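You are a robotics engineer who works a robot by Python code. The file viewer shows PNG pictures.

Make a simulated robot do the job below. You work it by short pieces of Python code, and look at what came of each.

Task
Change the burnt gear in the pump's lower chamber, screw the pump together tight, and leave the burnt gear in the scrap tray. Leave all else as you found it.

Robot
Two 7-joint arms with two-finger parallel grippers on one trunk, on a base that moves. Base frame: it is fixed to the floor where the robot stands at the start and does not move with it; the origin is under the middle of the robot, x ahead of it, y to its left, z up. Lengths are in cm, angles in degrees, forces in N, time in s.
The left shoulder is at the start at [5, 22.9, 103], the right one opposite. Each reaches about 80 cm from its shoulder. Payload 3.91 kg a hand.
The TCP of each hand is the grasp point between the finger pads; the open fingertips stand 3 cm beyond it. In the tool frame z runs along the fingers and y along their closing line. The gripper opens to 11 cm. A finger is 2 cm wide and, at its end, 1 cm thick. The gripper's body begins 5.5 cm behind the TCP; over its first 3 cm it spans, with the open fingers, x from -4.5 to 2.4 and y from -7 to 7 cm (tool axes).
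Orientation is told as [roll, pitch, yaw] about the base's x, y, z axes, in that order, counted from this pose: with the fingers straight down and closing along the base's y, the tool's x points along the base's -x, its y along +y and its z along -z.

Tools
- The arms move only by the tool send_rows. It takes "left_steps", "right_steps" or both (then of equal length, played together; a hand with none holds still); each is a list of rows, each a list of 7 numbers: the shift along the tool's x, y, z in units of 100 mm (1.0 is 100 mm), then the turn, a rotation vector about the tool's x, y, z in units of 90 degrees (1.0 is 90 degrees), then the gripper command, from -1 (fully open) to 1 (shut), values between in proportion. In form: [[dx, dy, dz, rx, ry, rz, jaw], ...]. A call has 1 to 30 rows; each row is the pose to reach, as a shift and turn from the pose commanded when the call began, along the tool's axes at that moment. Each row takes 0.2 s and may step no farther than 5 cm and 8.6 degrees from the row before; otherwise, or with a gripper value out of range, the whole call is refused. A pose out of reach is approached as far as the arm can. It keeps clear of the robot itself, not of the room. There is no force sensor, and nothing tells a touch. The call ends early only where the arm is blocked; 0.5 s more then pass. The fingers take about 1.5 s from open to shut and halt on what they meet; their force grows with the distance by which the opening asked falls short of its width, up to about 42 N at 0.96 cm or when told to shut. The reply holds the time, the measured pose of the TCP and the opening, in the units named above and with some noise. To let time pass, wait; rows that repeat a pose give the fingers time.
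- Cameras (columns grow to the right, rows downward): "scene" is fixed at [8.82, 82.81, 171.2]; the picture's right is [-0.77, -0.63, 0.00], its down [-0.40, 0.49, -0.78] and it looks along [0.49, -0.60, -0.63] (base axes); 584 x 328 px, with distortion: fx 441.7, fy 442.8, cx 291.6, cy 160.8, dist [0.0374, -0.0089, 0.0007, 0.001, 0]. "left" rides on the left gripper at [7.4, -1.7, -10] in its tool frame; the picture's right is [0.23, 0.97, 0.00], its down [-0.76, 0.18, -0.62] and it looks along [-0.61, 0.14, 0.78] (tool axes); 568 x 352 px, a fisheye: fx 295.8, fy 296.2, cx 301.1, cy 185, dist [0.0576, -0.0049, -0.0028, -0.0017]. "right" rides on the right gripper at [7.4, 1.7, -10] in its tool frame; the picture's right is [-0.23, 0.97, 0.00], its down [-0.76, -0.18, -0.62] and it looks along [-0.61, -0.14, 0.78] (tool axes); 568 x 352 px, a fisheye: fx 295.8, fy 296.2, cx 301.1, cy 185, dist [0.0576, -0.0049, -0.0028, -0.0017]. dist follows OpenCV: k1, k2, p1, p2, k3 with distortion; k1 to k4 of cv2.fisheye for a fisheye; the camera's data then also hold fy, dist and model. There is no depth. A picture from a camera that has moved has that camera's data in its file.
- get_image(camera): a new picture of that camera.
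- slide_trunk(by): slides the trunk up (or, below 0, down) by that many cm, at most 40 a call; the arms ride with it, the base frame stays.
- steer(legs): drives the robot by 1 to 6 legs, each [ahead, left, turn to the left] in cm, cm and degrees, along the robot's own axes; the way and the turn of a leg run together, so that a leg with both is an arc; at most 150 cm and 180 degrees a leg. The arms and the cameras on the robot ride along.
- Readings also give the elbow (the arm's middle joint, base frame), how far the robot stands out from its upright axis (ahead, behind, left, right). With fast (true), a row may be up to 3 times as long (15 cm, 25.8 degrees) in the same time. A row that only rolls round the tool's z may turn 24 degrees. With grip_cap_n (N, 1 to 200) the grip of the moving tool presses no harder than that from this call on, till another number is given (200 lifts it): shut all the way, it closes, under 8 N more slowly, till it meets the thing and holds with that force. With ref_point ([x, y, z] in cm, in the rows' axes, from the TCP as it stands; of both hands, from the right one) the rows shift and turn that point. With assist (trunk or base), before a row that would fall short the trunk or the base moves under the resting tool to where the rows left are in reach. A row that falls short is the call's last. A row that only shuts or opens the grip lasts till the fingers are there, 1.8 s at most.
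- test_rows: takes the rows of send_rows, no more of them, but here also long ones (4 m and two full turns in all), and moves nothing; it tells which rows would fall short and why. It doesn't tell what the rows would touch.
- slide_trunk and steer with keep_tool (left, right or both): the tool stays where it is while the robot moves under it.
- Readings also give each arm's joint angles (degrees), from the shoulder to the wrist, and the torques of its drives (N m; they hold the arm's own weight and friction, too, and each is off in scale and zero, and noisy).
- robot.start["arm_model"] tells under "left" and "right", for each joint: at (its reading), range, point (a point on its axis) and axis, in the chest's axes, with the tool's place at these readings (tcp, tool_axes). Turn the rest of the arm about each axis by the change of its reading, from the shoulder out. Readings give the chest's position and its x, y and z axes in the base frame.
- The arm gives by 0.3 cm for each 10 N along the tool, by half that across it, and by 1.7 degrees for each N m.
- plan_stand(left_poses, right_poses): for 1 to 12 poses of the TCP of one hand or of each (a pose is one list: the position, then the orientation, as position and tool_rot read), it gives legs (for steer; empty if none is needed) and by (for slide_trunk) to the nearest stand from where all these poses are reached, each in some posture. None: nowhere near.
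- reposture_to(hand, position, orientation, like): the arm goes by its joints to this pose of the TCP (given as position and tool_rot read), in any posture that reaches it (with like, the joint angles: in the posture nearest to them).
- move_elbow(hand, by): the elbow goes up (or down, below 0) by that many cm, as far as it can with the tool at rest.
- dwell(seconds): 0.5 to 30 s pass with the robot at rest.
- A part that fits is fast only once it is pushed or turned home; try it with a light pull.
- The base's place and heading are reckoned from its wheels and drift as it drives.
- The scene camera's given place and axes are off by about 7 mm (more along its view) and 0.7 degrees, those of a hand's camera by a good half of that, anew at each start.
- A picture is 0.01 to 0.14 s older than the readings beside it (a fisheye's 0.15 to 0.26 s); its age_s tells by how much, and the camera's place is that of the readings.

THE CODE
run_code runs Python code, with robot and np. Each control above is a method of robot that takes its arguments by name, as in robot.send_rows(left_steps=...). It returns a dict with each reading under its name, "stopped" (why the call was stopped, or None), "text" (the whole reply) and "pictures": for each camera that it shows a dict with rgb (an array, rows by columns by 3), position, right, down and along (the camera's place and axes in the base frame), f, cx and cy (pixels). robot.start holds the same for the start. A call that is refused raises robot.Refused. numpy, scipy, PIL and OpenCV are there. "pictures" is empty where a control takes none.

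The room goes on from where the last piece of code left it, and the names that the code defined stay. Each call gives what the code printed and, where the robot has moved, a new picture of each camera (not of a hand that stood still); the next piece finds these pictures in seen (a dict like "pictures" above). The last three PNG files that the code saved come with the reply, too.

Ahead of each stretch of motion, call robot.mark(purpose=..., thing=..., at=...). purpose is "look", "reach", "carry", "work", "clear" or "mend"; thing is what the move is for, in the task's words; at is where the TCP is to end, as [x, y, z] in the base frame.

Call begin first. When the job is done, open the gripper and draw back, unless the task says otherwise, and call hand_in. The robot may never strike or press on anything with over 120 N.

Request:
begin()

```text
The code runs in /workdir/runs/start0.
time: 0.0
left_position: [46.51, 26.35, 103.77]
left_tool_rot: [0.0, 0.0, 0.1]
left_finger_gap: 10.98
left_joint angles: [106.1, 47.4, -76.4, 89.6, -78.2, 115.2, -133.7]
left_joint torques: [12.25, -1.17, 4.94, -1.0, 0.05, 0.03, -0.02]
left_elbow: [26.45, 44.3, 109.77]
right_position: [40.77, -8.21, 108.68]
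right_tool_rot: [-0.1, 0.0, 0.0]
right_finger_gap: 11.01
right_joint angles: [111.3, 23.6, -72.0, 90.2, -68.3, 115.2, -105.3]
right_joint torques: [12.5, 0.32, 5.01, -1.7, 0.01, 0.04, 0.02]
right_elbow: [31.84, -33.58, 114.39]
trunk travel left (down, up): [-25.0, 25.3]
robot x, y, heading: [0.04, -0.06, 0.1]
stands out: [51.3, 29.5, 51.2, 40.4]
chest position: [0.01, -0.11, 103.02]
chest axes: [[1.0, 0.0, 0.0], [0.0, 1.0, 0.0], [0.0, 0.0, 1.0]]
at 0 s; pictures: scene, right, left
```

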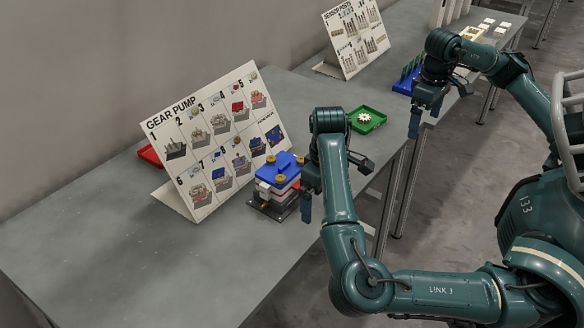

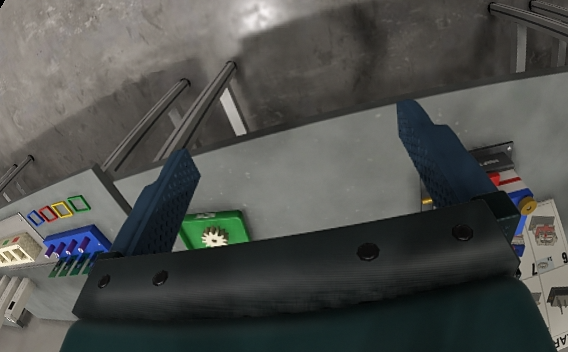

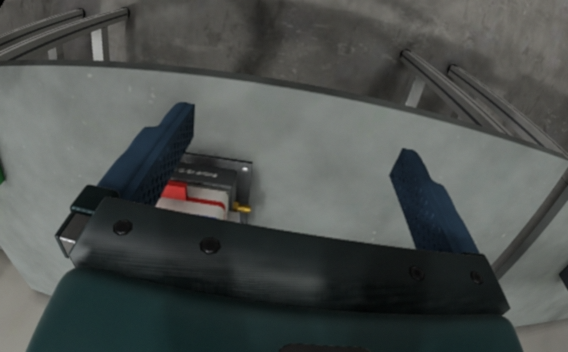

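```python
import cv2, json
from PIL import Image
print(robot.start.keys())
P=robot.start['pictures']
for k,v in P.items():
    print(k,{a:(b if a!='rgb' else b.shape) for a,b in v.items()})
print(robot.start['arm_model'])
def crop(img,x0,y0,x1,y1,s,name):
    c=img[y0:y1,x0:x1]
    c=cv2.resize(c,None,fx=s,fy=s,interpolation=cv2.INTER_CUBIC)
    Image.fromarray(c).save(name)
sc=P['scene']['rgb']
crop(sc,130,50,330,240,6,'a.png')
crop(sc,230,130,330,240,9,'b.png')
crop(sc,0,0,584,328,2.5,'c.png')
```

```text
dict_keys(['stopped', 'text', 'time', 'left_position', 'left_tool_rot', 'left_finger_gap', 'left_joint angles', 'left_joint torques', 'left_elbow', 'right_position', 'right_tool_rot', 'right_finger_gap', 'right_joint angles', 'right_joint torques', 'right_elbow', 'trunk travel left (down, up)', 'robot x, y, heading', 'stands out', 'chest position', 'chest axes', 'pictures', 'arm_model'])
scene {'position': array([  8.82,  82.81, 171.2 ]), 'right': array([-0.7741, -0.633 ,  0.    ]), 'down': array([-0.3968,  0.4852, -0.7792]), 'along': array([ 0.4932, -0.6032, -0.6268]), 'f': 441.7, 'cx': 291.6, 'cy': 160.8, 'fy': 442.8, 'dist': array([ 0.0374, -0.0089,  0.0007,  0.001 ,  0.    ]), 'model': 'radial', 'age_s': 0.031, 'rgb': (328, 584, 3)}
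right {'position': array([ 33.41,  -6.45, 118.64]), 'right': array([0.2255, 0.9742, 0.0014]), 'down': array([ 0.7615, -0.1772,  0.6233]), 'along': array([ 0.6075, -0.1395, -0.7819]), 'f': 295.8, 'cx': 301.1, 'cy': 185.0, 'fy': 296.2, 'dist': array([ 0.0576, -0.0049, -0.0028, -0.0017]), 'model': 'fisheye', 'age_s': 0.204, 'rgb': (352, 568, 3)}
left {'position': array([ 39.14,  24.56, 113.95]), 'right': array([-0.2301,  0.9732, -0.0011]), 'down': array([0.7621, 0.1809, 0.6217]), 'along': array([ 0.6053,  0.1422, -0.7832]), 'f': 295.8, 'cx': 301.1, 'cy': 185.0, 'fy': 296.2, 'dist': array([ 0.0576, -0.0049, -0.0028, -0.0017]), 'model': 'fisheye', 'age_s': 0.172, 'rgb': (352, 568, 3)}
{'left': {'at': [106.05, 47.37, -76.38, 89.57, -78.21, 115.16, -133.74], 'range': [[-66.0, 170.0], [-23.0, 147.0], [-147.0, 147.0], [2.0, 144.0], [-164.0, 164.0], [-115.0, 115.0], [-172.0, 172.0]], 'point': [[5.0, 16.46, 0.0], [5.0, 22.9, 0.0], [11.05, 29.74, 1.74], [26.42, 44.39, 6.65], [33.73, 39.61, 11.11], [46.52, 26.3, 19.79], [46.52, 26.29, 14.29]], 'axis': [[0.0, -1.0, 0.0], [-0.2766, 0.0, 0.961], [-0.6508, -0.7358, -0.1873], [0.4353, -0.1595, -0.886], [-0.6269, 0.6526, -0.4255], [0.7214, 0.6925, -0.0008], [0.0003, 0.0008, 1.0]], 'slides': [False, False, False, False, False, False, False], 'tcp': [46.51, 26.28, 0.79], 'tool_axes': [[-1.0, -0.0016, 0.0003], [-0.0016, 1.0, -0.0008], [-0.0003, -0.0008, -1.0]]}, 'right': {'at': [111.35, 23.61, -72.01, 90.18, -68.28, 115.16, -105.34], 'range': [[-66.0, 170.0], [-23.0, 147.0], [-147.0, 147.0], [2.0, 144.0], [-164.0, 164.0], [-115.0, 115.0], [-172.0, 172.0]], 'point': [[5.0, -16.46, 0.0], [5.0, -22.9, 0.0], [12.94, -26.62, 3.1], [31.94, -33.57, 11.19], [35.95, -25.99, 15.95], [40.84, -8.19, 24.62], [40.84, -8.18, 19.12]], 'axis': [[0.0, -1.0, 0.0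], [0.364, 0.0, -0.9314], [0.8534, -0.4005, 0.3336], [-0.4614, -0.283, 0.8408], [0.2396, 0.8728, 0.4252], [-0.9643, 0.2647, 0.0001], [-0.0001, 0.0001, -1.0]], 'slides': [False, False, False, False, False, False, False], 'tcp': [40.84, -8.18, 5.62], 'tool_axes': [[-1.0, 0.0001, 0.0001], [0.0001, 1.0, 0.0001], [-0.0001, 0.0001, -1.0]]}}
at 0 s; pictures: a.png, b.png, c.png
```

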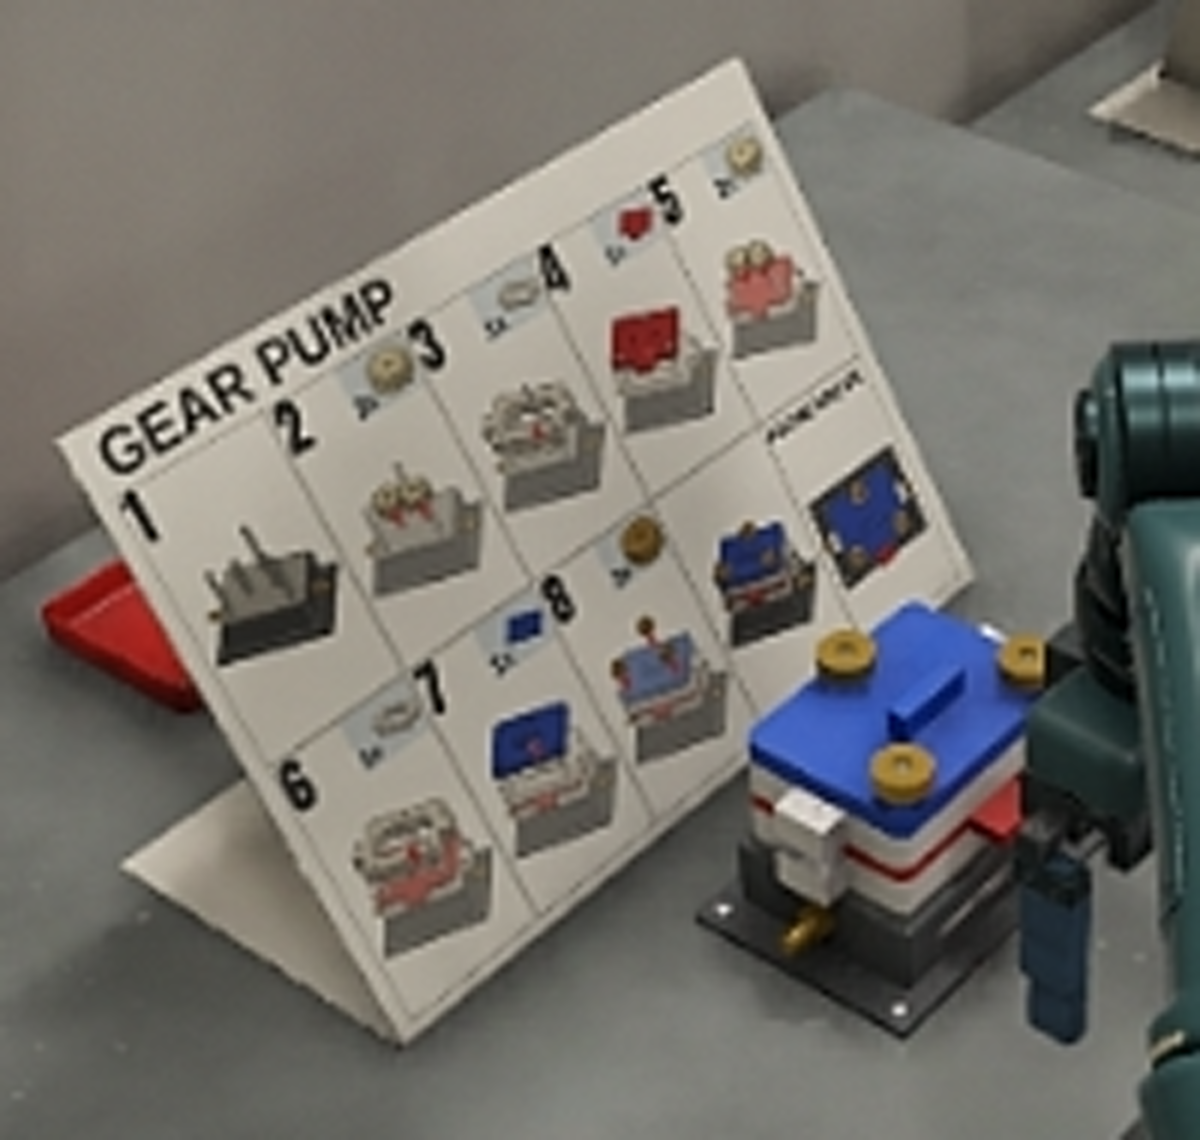

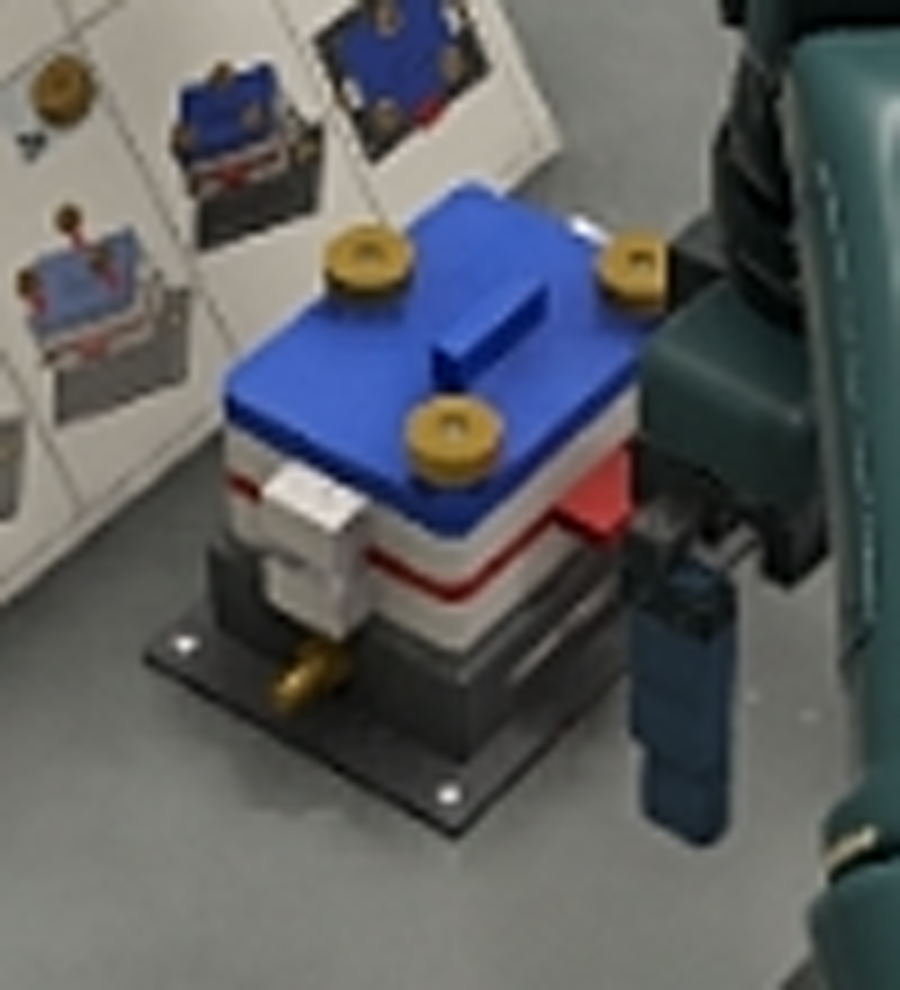

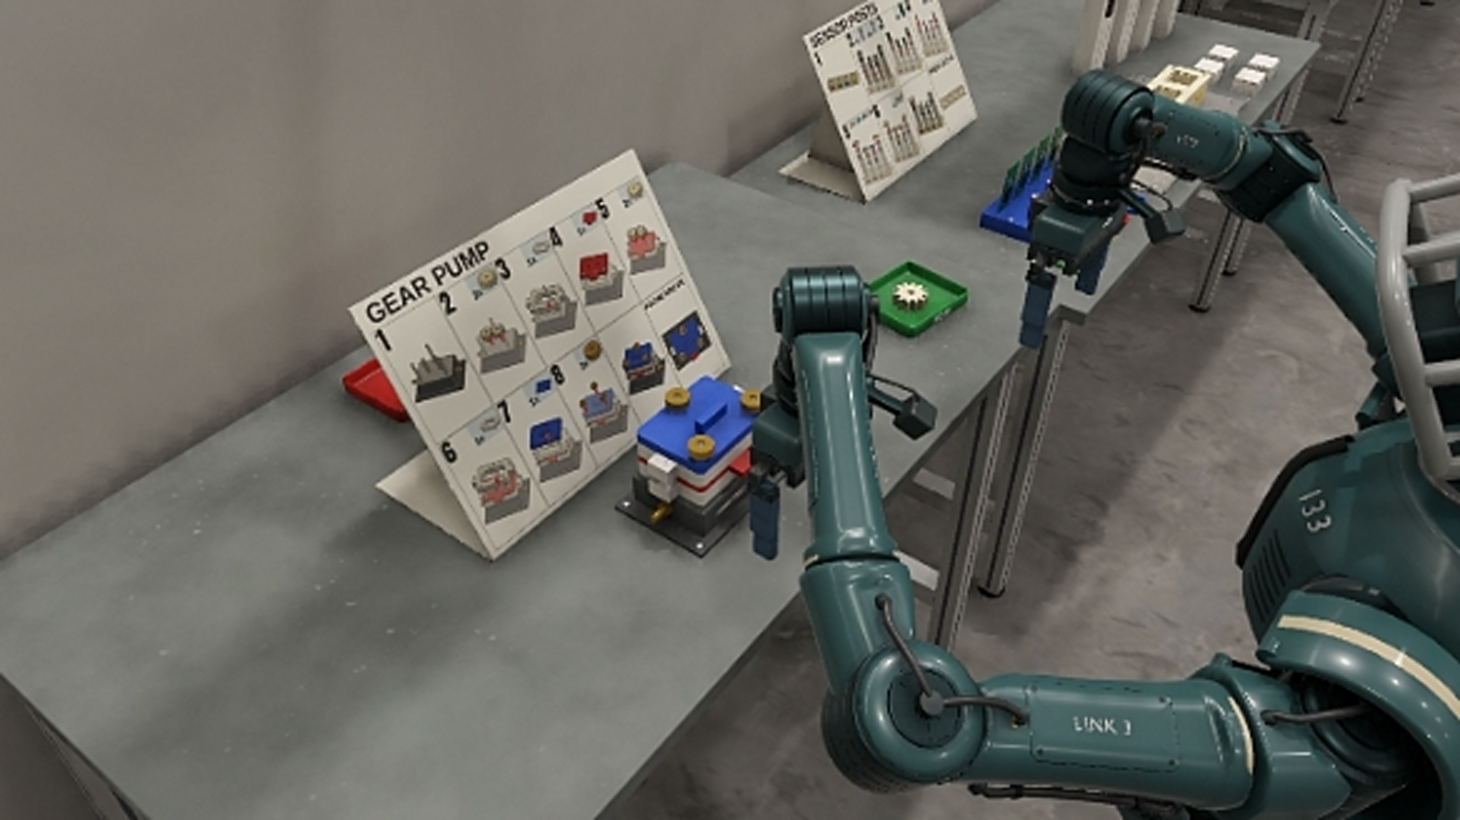

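```python
from scipy.spatial.transform import Rotation as Rot
from scipy.optimize import least_squares
def camR(c): return np.stack([c['right'],c['down'],c['along']],1).astype(float)
def Kof(c): return np.array([[c['f'],0,c['cx']],[0,c.get('fy',c['f']),c['cy']],[0,0,1.]])
def ray(c,uv):
    uv=np.array(uv,float).reshape(-1,1,2)
    if c['model']=='fisheye': n=cv2.fisheye.undistortPoints(uv,Kof(c),np.array(c['dist'],float))
    else: n=cv2.undistortPoints(uv,Kof(c),np.array(c['dist'],float))
    n=n.reshape(-1,2); d=np.c_[n,np.ones(len(n))]@camR(c).T
    d/=np.linalg.norm(d,axis=1,keepdims=True)
    return d if len(d)>1 else d[0]
def proj(c,X):
    X=np.array(X,float); one=X.ndim==1
    p=(X.reshape(-1,3)-c['position'])@camR(c)
    if c['model']=='fisheye':
        r=np.hypot(p[:,0],p[:,1]); th=np.arctan2(r,p[:,2]); k=c['dist']
        td=th*(1+k[0]*th**2+k[1]*th**4+k[2]*th**6+k[3]*th**8)
        s=td/np.maximum(r,1e-9); uv=np.c_[c['f']*p[:,0]*s+c['cx'],c['fy']*p[:,1]*s+c['cy']]
    else:
        uv=cv2.projectPoints(p.reshape(-1,1,3),np.zeros(3),np.zeros(3),Kof(c),np.array(c['dist'],float))[0].reshape(-1,2)
    return uv[0] if one else uv
def onz(c,uv,z):
    d=ray(c,uv); 
    if d.ndim==1: return c['position']+d*(z-c['position'][2])/d[2]
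    return c['position']+d*((z-c['position'][2])/d[:,2])[:,None]
def tri(obs):
    A=np.zeros((3,3));b=np.zeros(3)
    for c,uv in obs:
        d=ray(c,uv);M=np.eye(3)-np.outer(d,d);A+=M;b+=M@c['position']
    X=np.linalg.solve(A,b)
    return X,[np.round(proj(c,X)-np.array(uv),1) for c,uv in obs]
def avg(cam,n=6):
    ps=[robot.get_image(camera=cam)['pictures'][cam] for i in range(n)]
    c=dict(ps[-1]); c['rgb']=np.mean([p['rgb'] for p in ps],0).round().astype(np.uint8)
    for k in ['position','right','down','along']: c[k]=np.mean([p[k] for p in ps],0)
    return c
def view(c,x0,y0,x1,y1,s,name,pts=None,gain=1.0,grid=10):
    img=c['rgb'] if isinstance(c,dict) else c
    a=img[y0:y1,x0:x1].astype(np.float32)
    a=255*(a/255)**(1/gain)
    a=cv2.resize(a,None,fx=s,fy=s,interpolation=cv2.INTER_CUBIC).clip(0,255).astype(np.uint8).copy()
    if grid:
        for x in range((x0//grid+1)*grid,x1,grid):
            X=int((x-x0+.5)*s); cv2.line(a,(X,0),(X,8),(255,255,0),1)
            if (x//grid)%2==0 or s*grid>45: cv2.putText(a,str(x),(X-12,20),0,.4,(255,255,0),1)
        for y in range((y0//grid+1)*grid,y1,grid):
            Y=int((y-y0+.5)*s); cv2.line(a,(0,Y),(8,Y),(255,255,0),1)
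            if (y//grid)%2==0 or s*grid>45: cv2.putText(a,str(y),(10,Y+4),0,.4,(255,255,0),1)
    if pts is not None:
        for u,v in np.array(pts).reshape(-1,2):
            cv2.circle(a,(int(round((u-x0+.5)*s-.5)),int(round((v-y0+.5)*s-.5))),1 if len(np.array(pts).reshape(-1,2))>40 else 3,(0,255,0),-1)
    Image.fromarray(a).save(name)
S0=avg('scene',8);L0=avg('left',6);R0=avg('right',6)
view(S0,230,130,330,240,9,'a.png')
view(L0,130,130,290,240,7,'b.png',gain=1.3)
view(R0,400,120,568,352,5,'c.png',gain=1.2)
```

```text
at 0 s; pictures: a.png, b.png, c.png
```

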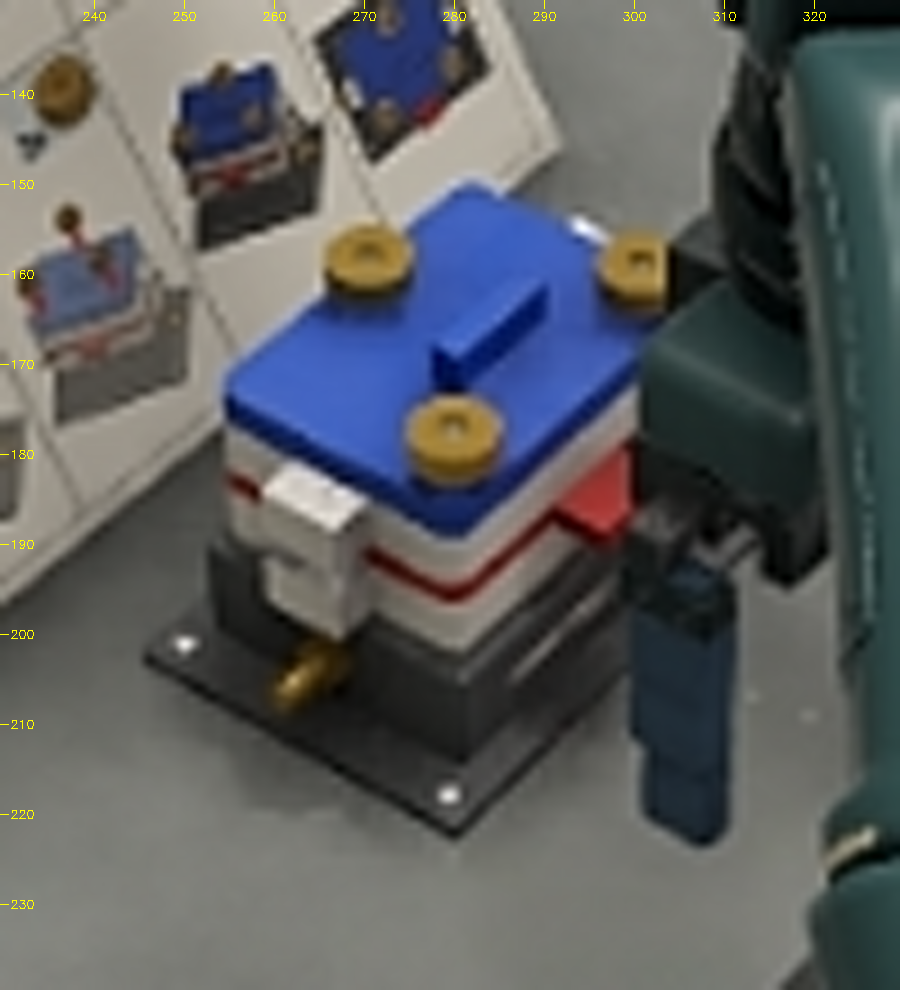

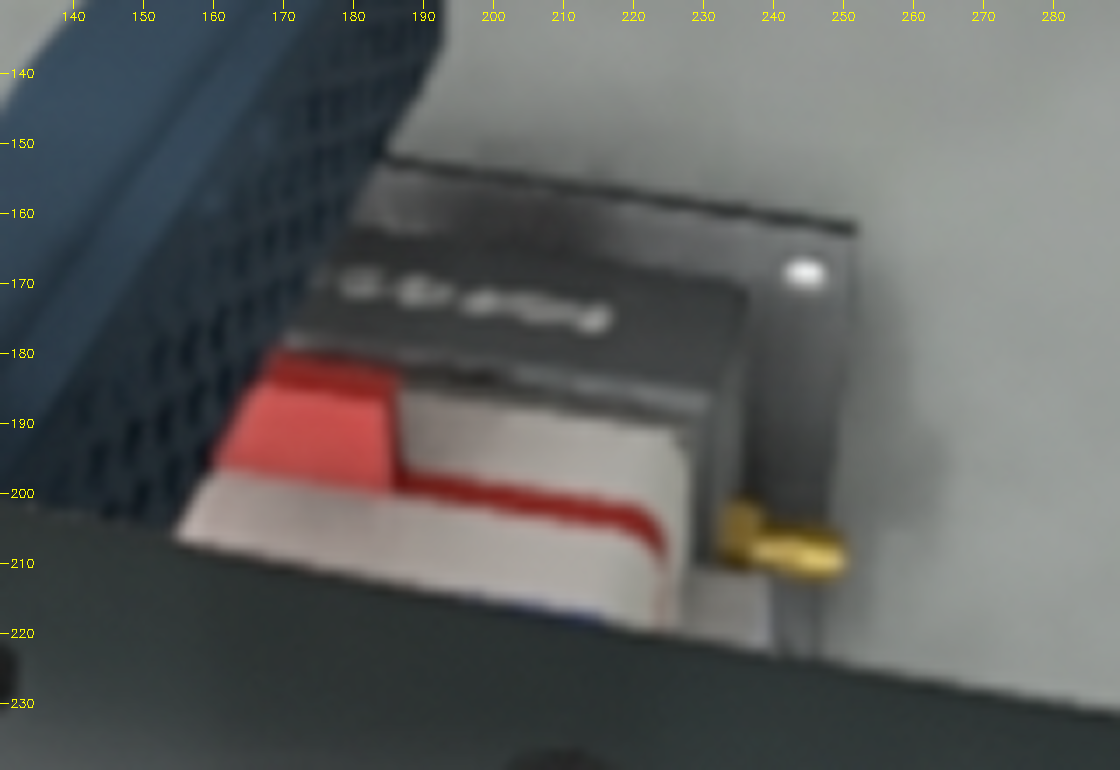

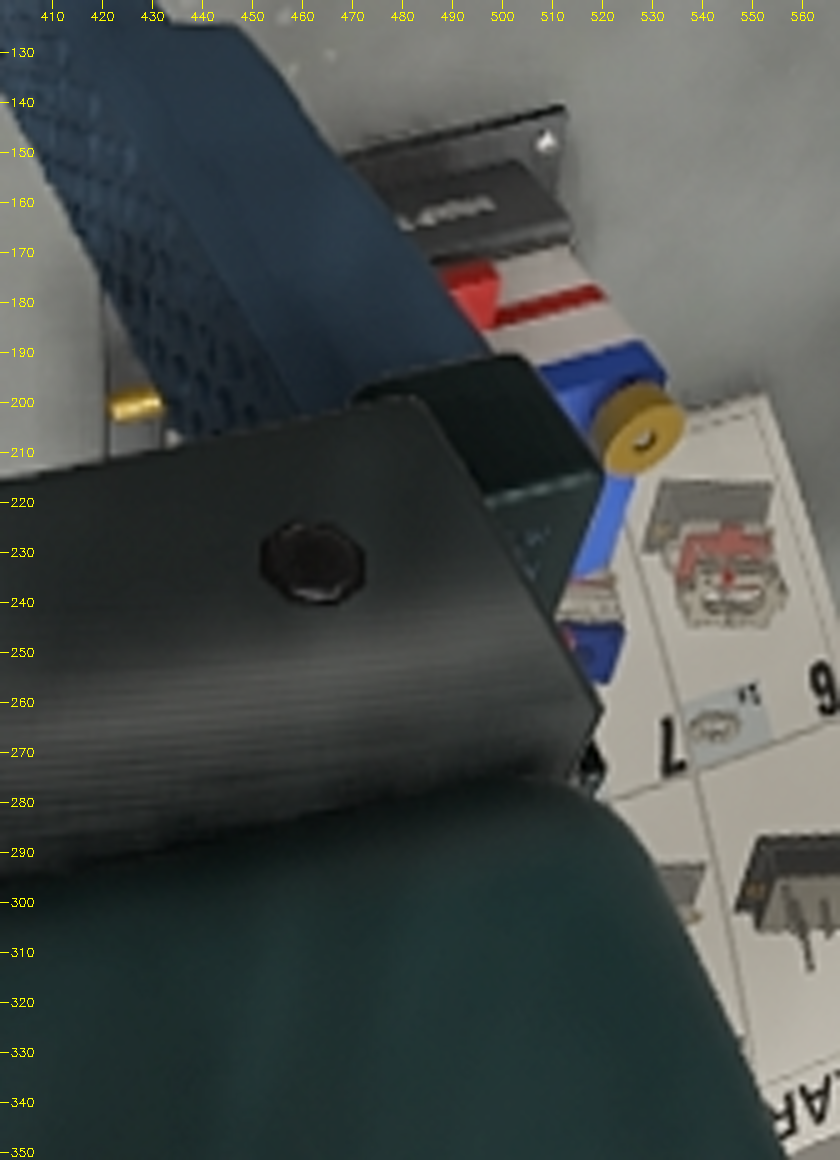

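```python
print('screw FL',tri([(S0,(279.4,217.8)),(L0,(244.4,168.4)),(R0,(508.8,147.8))]))
print('screw FL',tri([(L0,(244.4,168.4)),(R0,(508.8,147.8))]))
print('screw FL',tri([(S0,(279.4,217.8)),(L0,(244.4,168.4))]))
print('corner FL',tri([(S0,(280,222.5)),(L0,(251.8,161.5)),(R0,(512.5,140.8))]))
print('nut FL',tri([(S0,(279.9,177.3)),(R0,(528.4,207))]))
print('port tip',tri([(S0,(261,206.8)),(L0,(249.5,209.5))]))
print('tab',tri([(S0,(297,188.3)),(L0,(185.5,185.5)),(R0,(498.5,176))]))
view(S0,330,95,400,145,12,'a.png')
view(R0,160,190,270,270,8,'b.png')
view(S0,120,120,200,200,10,'c.png')
```

```text
screw FL (array([62.05050157, 21.66410774, 84.10955388]), [array([2.8, 7.3]), array([-7.1,  3.8]), array([3. , 7.9])])
screw FL (array([62.29554596, 22.38422715, 82.16758118]), [array([ 0.5, -2.4]), array([0.3, 2. ])])
screw FL (array([61.3885579 , 22.4095603 , 86.22924094]), [array([2.8, 4.5]), array([-3.5, 11. ])])
corner FL (array([61.09702445, 22.4723824 , 83.68597434]), [array([3. , 7.1]), array([-6.9,  3.9]), array([3. , 7.8])])
nut FL (array([64.40180005, 18.41608952, 95.39393458]), [array([2.9, 6. ]), array([ 0.2, 12.4])])
port tip (array([66.93309244, 23.64450793, 87.39661943]), [array([2.1, 5.3]), array([-4.9, 10.6])])
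tab (array([61.29609225, 15.68457642, 90.56641177]), [array([1.7, 8.3]), array([-10.7,   6.3]), array([2.6, 7.7])])
at 0 s; pictures: a.png, b.png, c.png
```

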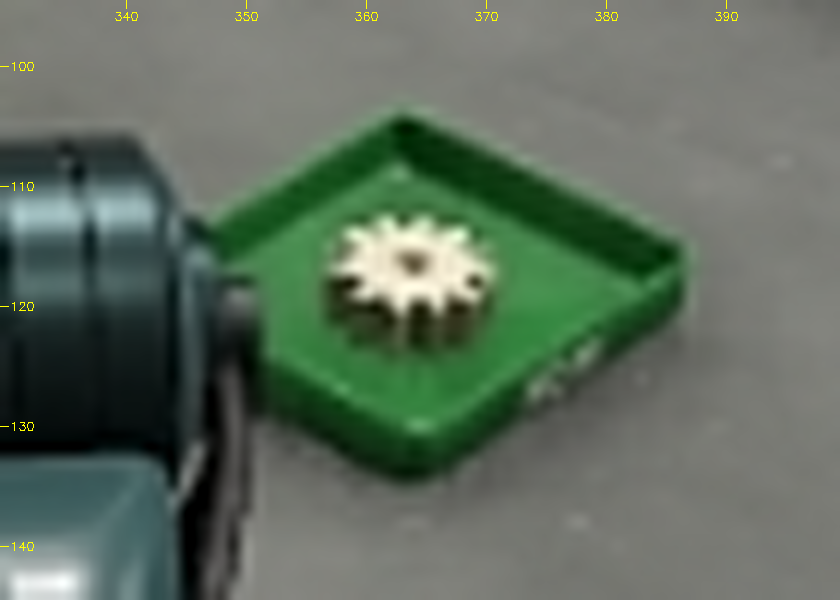

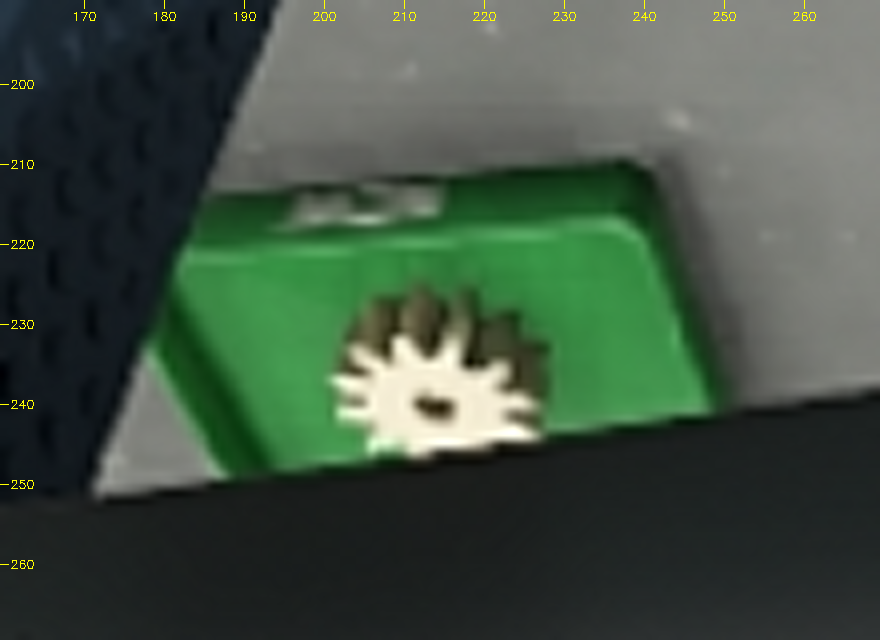

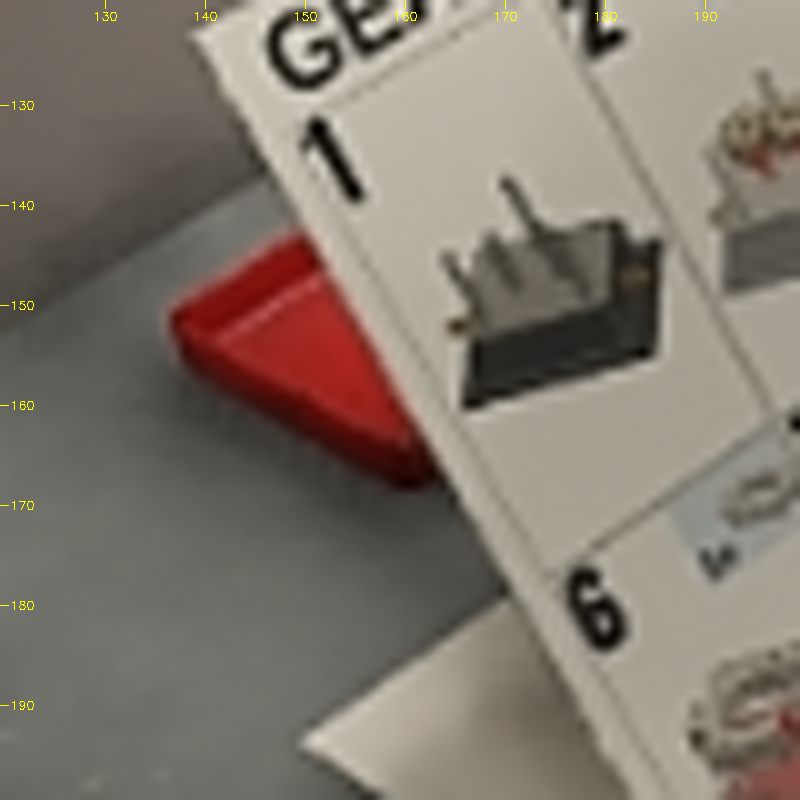

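```python
def toolR(rpy):
    R0_=np.diag([-1.,1,-1])
    return Rot.from_euler('xyz',rpy,degrees=True).as_matrix()@R0_
def fingerpts(pos,rpy,gap):
    R=toolR(rpy);o=[]
    for s in (1,-1):
        for x in (-1,1):
            for y in (gap/2,gap/2+1):
                o.append(np.array(pos)+R@np.array([x,s*y,3]))
    return np.array(o)
st=robot.start
fl=fingerpts(st['left_position'],st['left_tool_rot'],11);fr=fingerpts(st['right_position'],st['right_tool_rot'],11)
view(S0,285,175,335,235,14,'a.png',pts=proj(S0,fl),gain=1.4)
view(S0,400,85,455,145,14,'b.png',pts=proj(S0,fr),gain=1.4)
view(L0,0,0,568,352,2.5,'c.png',pts=proj(L0,fl),gain=1.2,grid=20)
for n,uv in dict(red=(150,155),redc=(160,168),posterFL=(197,223),posterFR=(292,146),posterB=(150,194),tFR=(408,139),tF2=(238,327),tBR=(270,65),tB=(0,225),green=(364,120)).items():
    print(n,onz(S0,uv,82.5).round(1))
print(onz(L0,[(20,64),(200,72),(400,103),(560,158)],82.5).round(1))
print(onz(R0,[(115,180),(300,125),(560,72)],82.5).round(1))
```

```text
red [116.1  24.2  82.5]
redc [108.3  26.3  82.5]
posterFL [81.5 34.6 82.5]
posterFR [83.5 -8.7 82.5]
posterB [100.9  35.6  82.5]
tFR [ 55.4 -36.8  82.5]
tF2 [51.2 49.4 82.5]
tBR [128.2 -48.2  82.5]
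tB [121.9  68.2  82.5]
green [ 73.2 -37.3  82.5]
[[ 51.9 -11.5  82.5]
 [ 50.5  15.7  82.5]
 [ 49.   38.7  82.5]
 [ 48.5  69.3  82.5]]
[[ 53.1 -44.   82.5]
 [ 51.3 -10.7  82.5]
 [ 49.1  30.1  82.5]]
at 0 s; pictures: a.png, b.png, c.png
```

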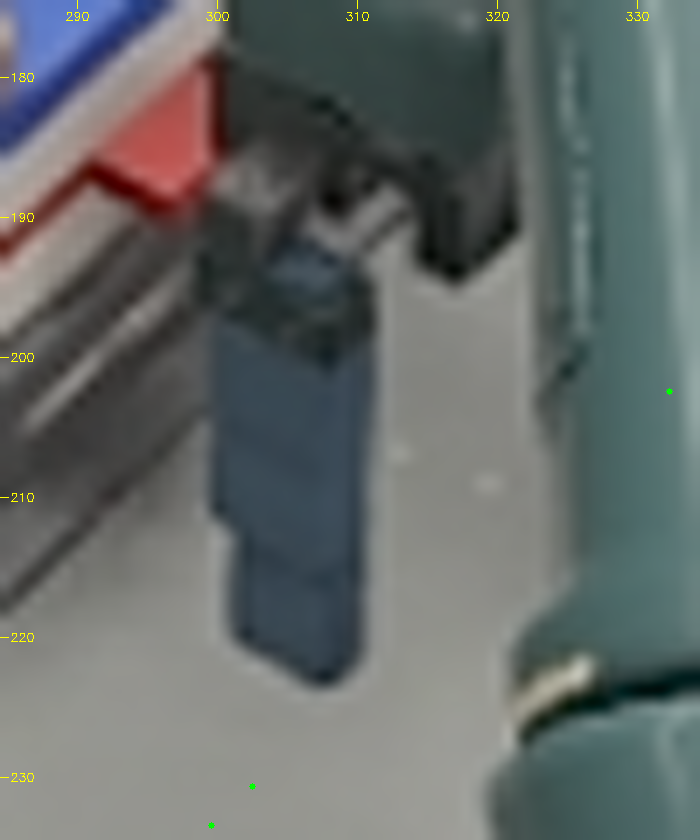

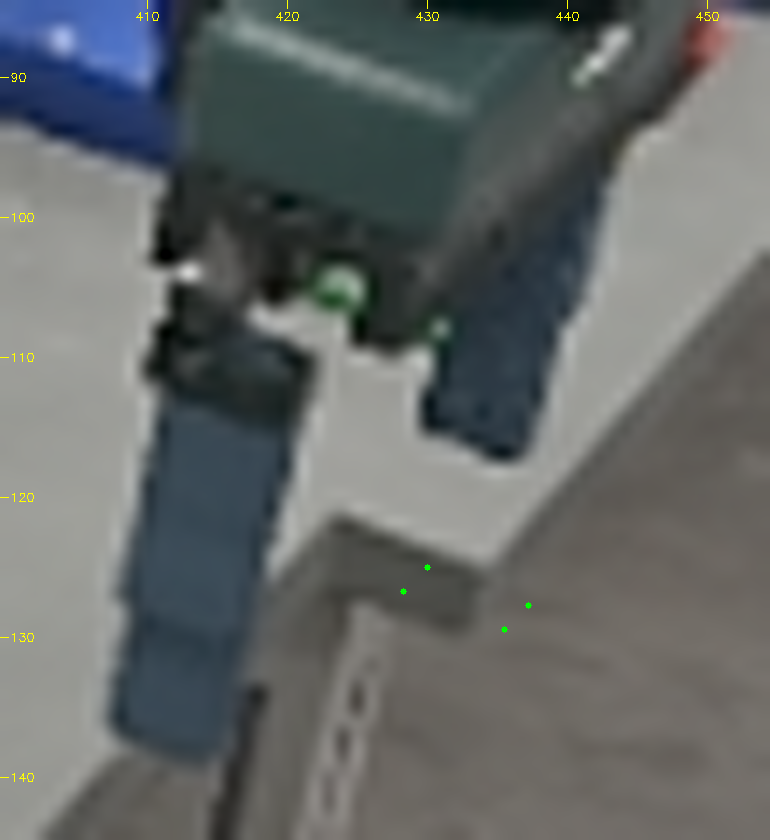

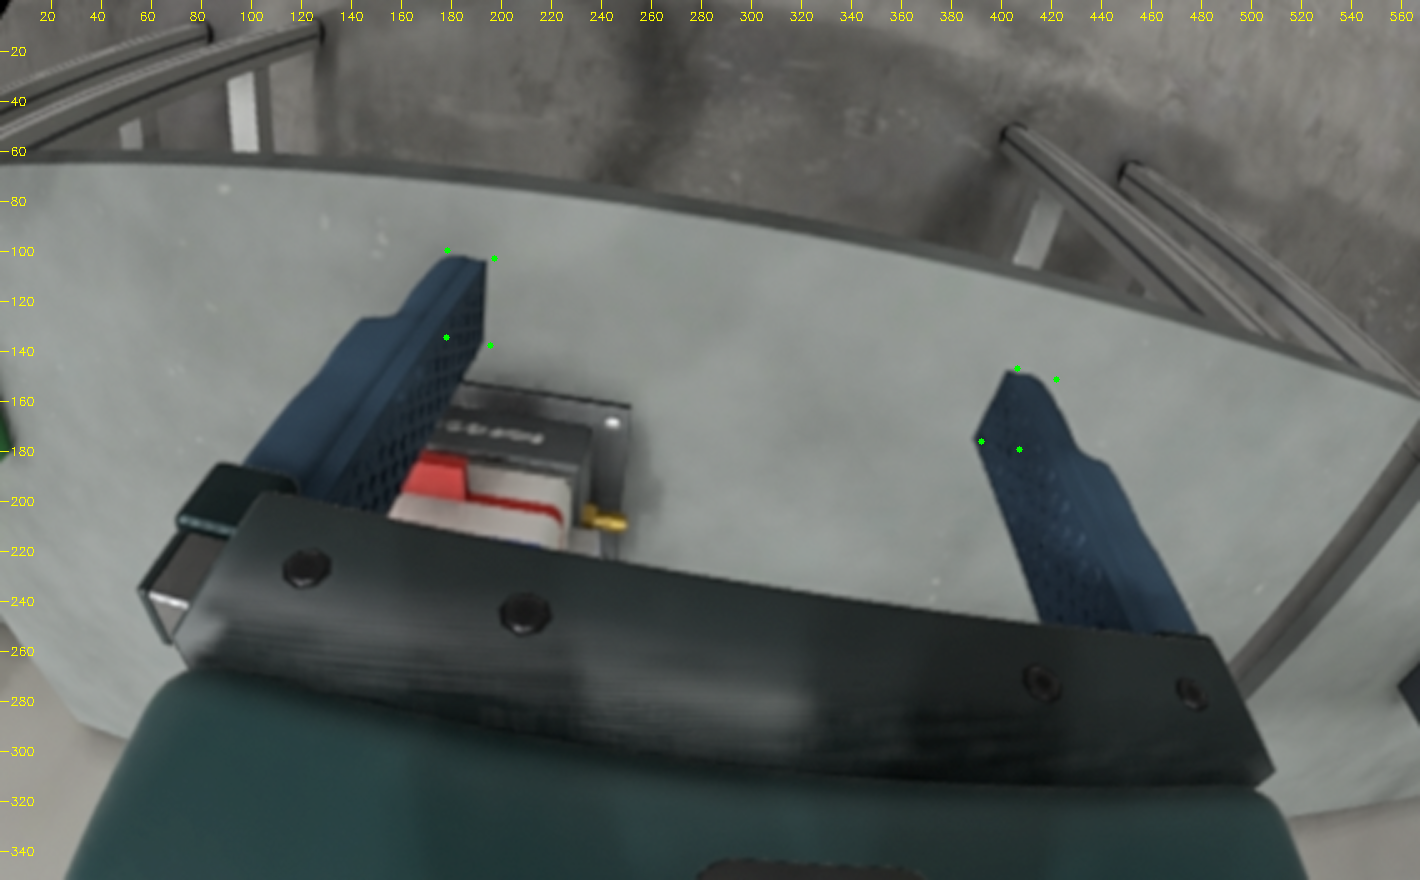

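```python
def montage(items,name,cols=None):
    ims=[]
    for it in items:
        view(*it[:6],'/tmp/_t.png',**(it[6] if len(it)>6 else {})); ims.append(np.array(Image.open('/tmp/_t.png')))
    cols=cols or len(ims); H=max(i.shape[0] for i in ims);W=max(i.shape[1] for i in ims)
    rows=(len(ims)+cols-1)//cols; M=np.zeros((rows*H,cols*W,3),np.uint8)
    for k,i in enumerate(ims): M[(k//cols)*H:(k//cols)*H+i.shape[0],(k%cols)*W:(k%cols)*W+i.shape[1]]=i
    Image.fromarray(M).save(name)
montage([(L0,165,90,215,150,12,dict(pts=proj(L0,fl),gain=1.5)),(L0,380,135,430,195,12,dict(pts=proj(L0,fl),gain=1.5))],'a.png')
montage([(R0,165,135,215,195,12,dict(pts=proj(R0,fr),gain=1.5)),(R0,385,90,435,150,12,dict(pts=proj(R0,fr),gain=1.5))],'b.png')
view(R0,0,0,568,352,2.5,'c.png',gain=1.2,grid=20)
print(proj(L0,fl).round(1),proj(R0,fr).round(1),proj(S0,fl).round(1),proj(S0,fr).round(1))
```

```text
[[392.1 176.2]
 [407.2 179.4]
 [406.5 147.1]
 [422.2 151.1]
 [195.9 137.7]
 [178.  134.5]
 [197.5 103. ]
 [178.3  99.9]] [[407.2 139.1]
 [425.3 135.9]
 [405.8 104. ]
 [425.1 100.9]
 [208.7 177.6]
 [193.4 180.8]
 [194.  148.2]
 [178.1 152.3]] [[302.5 230.7]
 [299.6 233.4]
 [310.  235.2]
 [307.1 238. ]
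 [332.3 202.5]
 [334.8 200.1]
 [339.6 206.4]
 [342.1 204. ]] [[408.1 146.5]
 [406.1 148.4]
 [415.6 149.6]
 [413.6 151.6]
 [428.3 126.7]
 [430.  125. ]
 [435.5 129.5]
 [437.2 127.8]]
at 0 s; pictures: _t.png, b.png, c.png
```

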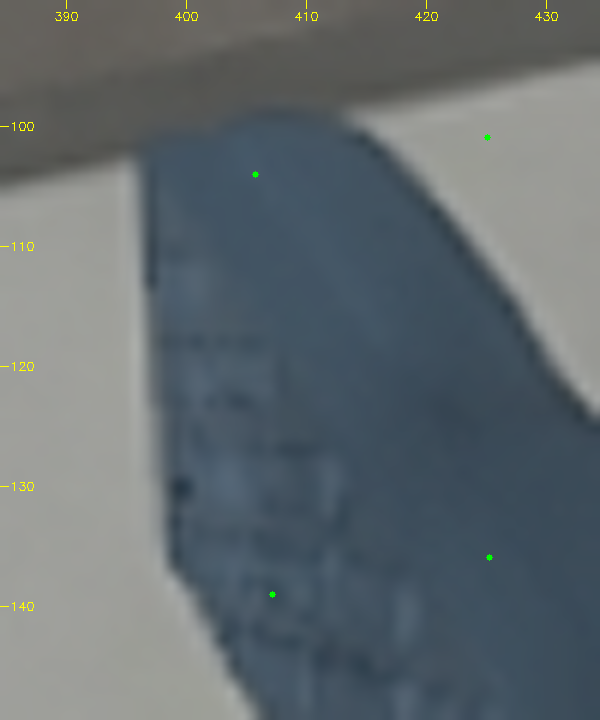

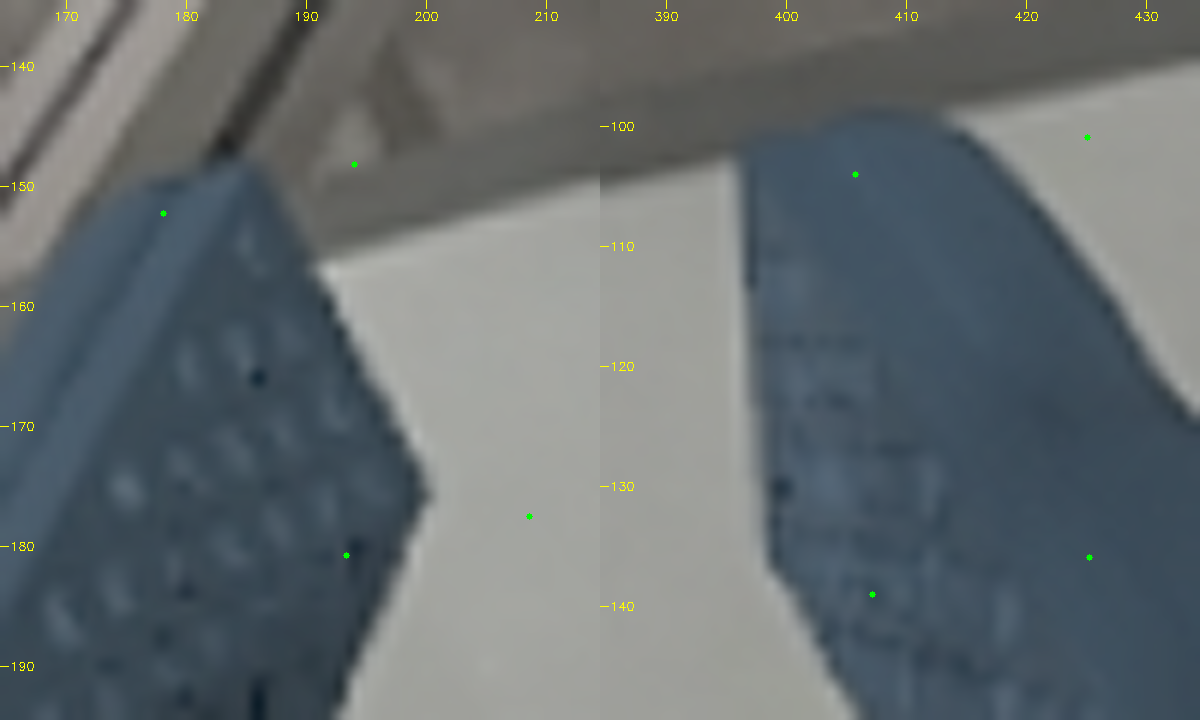

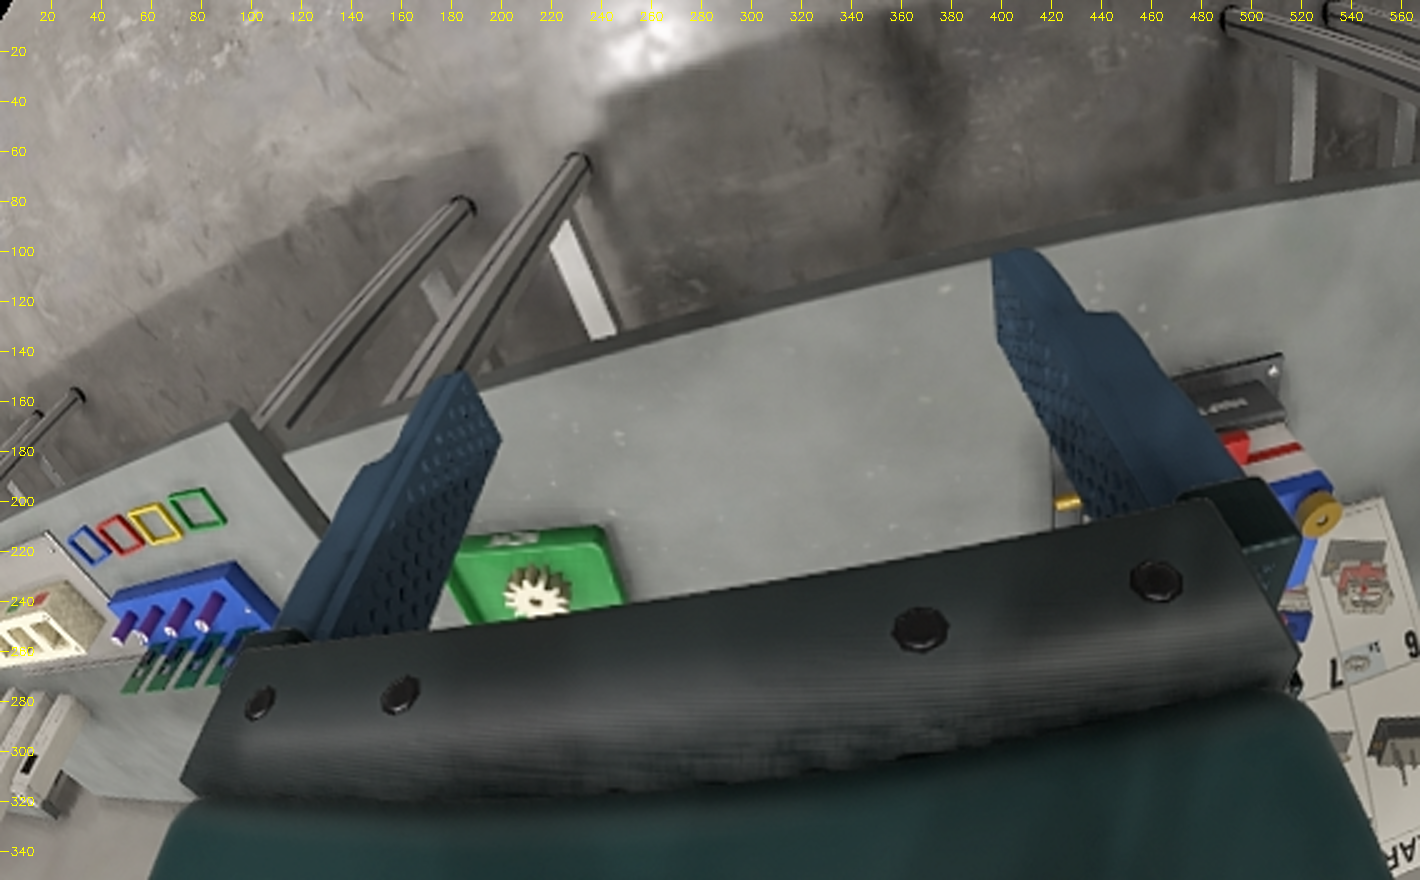

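```python
def mkview(c,x0,y0,x1,y1,s,pts=None,gain=1.0,grid=10):
    img=c['rgb'] if isinstance(c,dict) else c
    x0=max(0,int(x0));y0=max(0,int(y0));x1=min(img.shape[1],int(x1));y1=min(img.shape[0],int(y1))
    a=img[y0:y1,x0:x1].astype(np.float32)
    a=255*(a/255)**(1/gain)
    a=cv2.resize(a,None,fx=s,fy=s,interpolation=cv2.INTER_CUBIC).clip(0,255).astype(np.uint8).copy()
    if grid:
        for x in range((x0//grid+1)*grid,x1,grid):
            X=int((x-x0+.5)*s); cv2.line(a,(X,0),(X,8),(255,255,0),1)
            if (x//grid)%2==0 or s*grid>45: cv2.putText(a,str(x),(X-12,20),0,.4,(255,255,0),1)
        for y in range((y0//grid+1)*grid,y1,grid):
            Y=int((y-y0+.5)*s); cv2.line(a,(0,Y),(8,Y),(255,255,0),1)
            if (y//grid)%2==0 or s*grid>45: cv2.putText(a,str(y),(10,Y+4),0,.4,(255,255,0),1)
    if pts is not None:
        pp=np.array(pts).reshape(-1,2)
        for u,v in pp:
            cv2.circle(a,(int(round((u-x0+.5)*s-.5)),int(round((v-y0+.5)*s-.5))),1 if len(pp)>40 else 3,(0,255,0),-1)
    return a
def view(c,x0,y0,x1,y1,s,name,**k): Image.fromarray(mkview(c,x0,y0,x1,y1,s,**k)).save(name)
def montage(items,name,cols=None):
    ims=[mkview(*it[:6],**(it[6] if len(it)>6 else {})) for it in items]
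    cols=cols or len(ims); H=max(i.shape[0] for i in ims);W=max(i.shape[1] for i in ims)
    rows=(len(ims)+cols-1)//cols; M=np.zeros((rows*H,cols*W,3),np.uint8)
    for k,i in enumerate(ims): M[(k//cols)*H:(k//cols)*H+i.shape[0],(k%cols)*W:(k%cols)*W+i.shape[1]]=i
    Image.fromarray(M).save(name)
montage([(L0,165,90,215,150,12,dict(pts=proj(L0,fl),gain=1.5)),(L0,380,135,430,195,12,dict(pts=proj(L0,fl),gain=1.5))],'a.png')
montage([(L0,60,50,180,120,6),(R0,330,90,450,160,6)],'b.png')
view(S0,0,0,584,328,2.5,'c.png',grid=20)
```

```text
at 0 s; pictures: a.png, b.png, c.png
```

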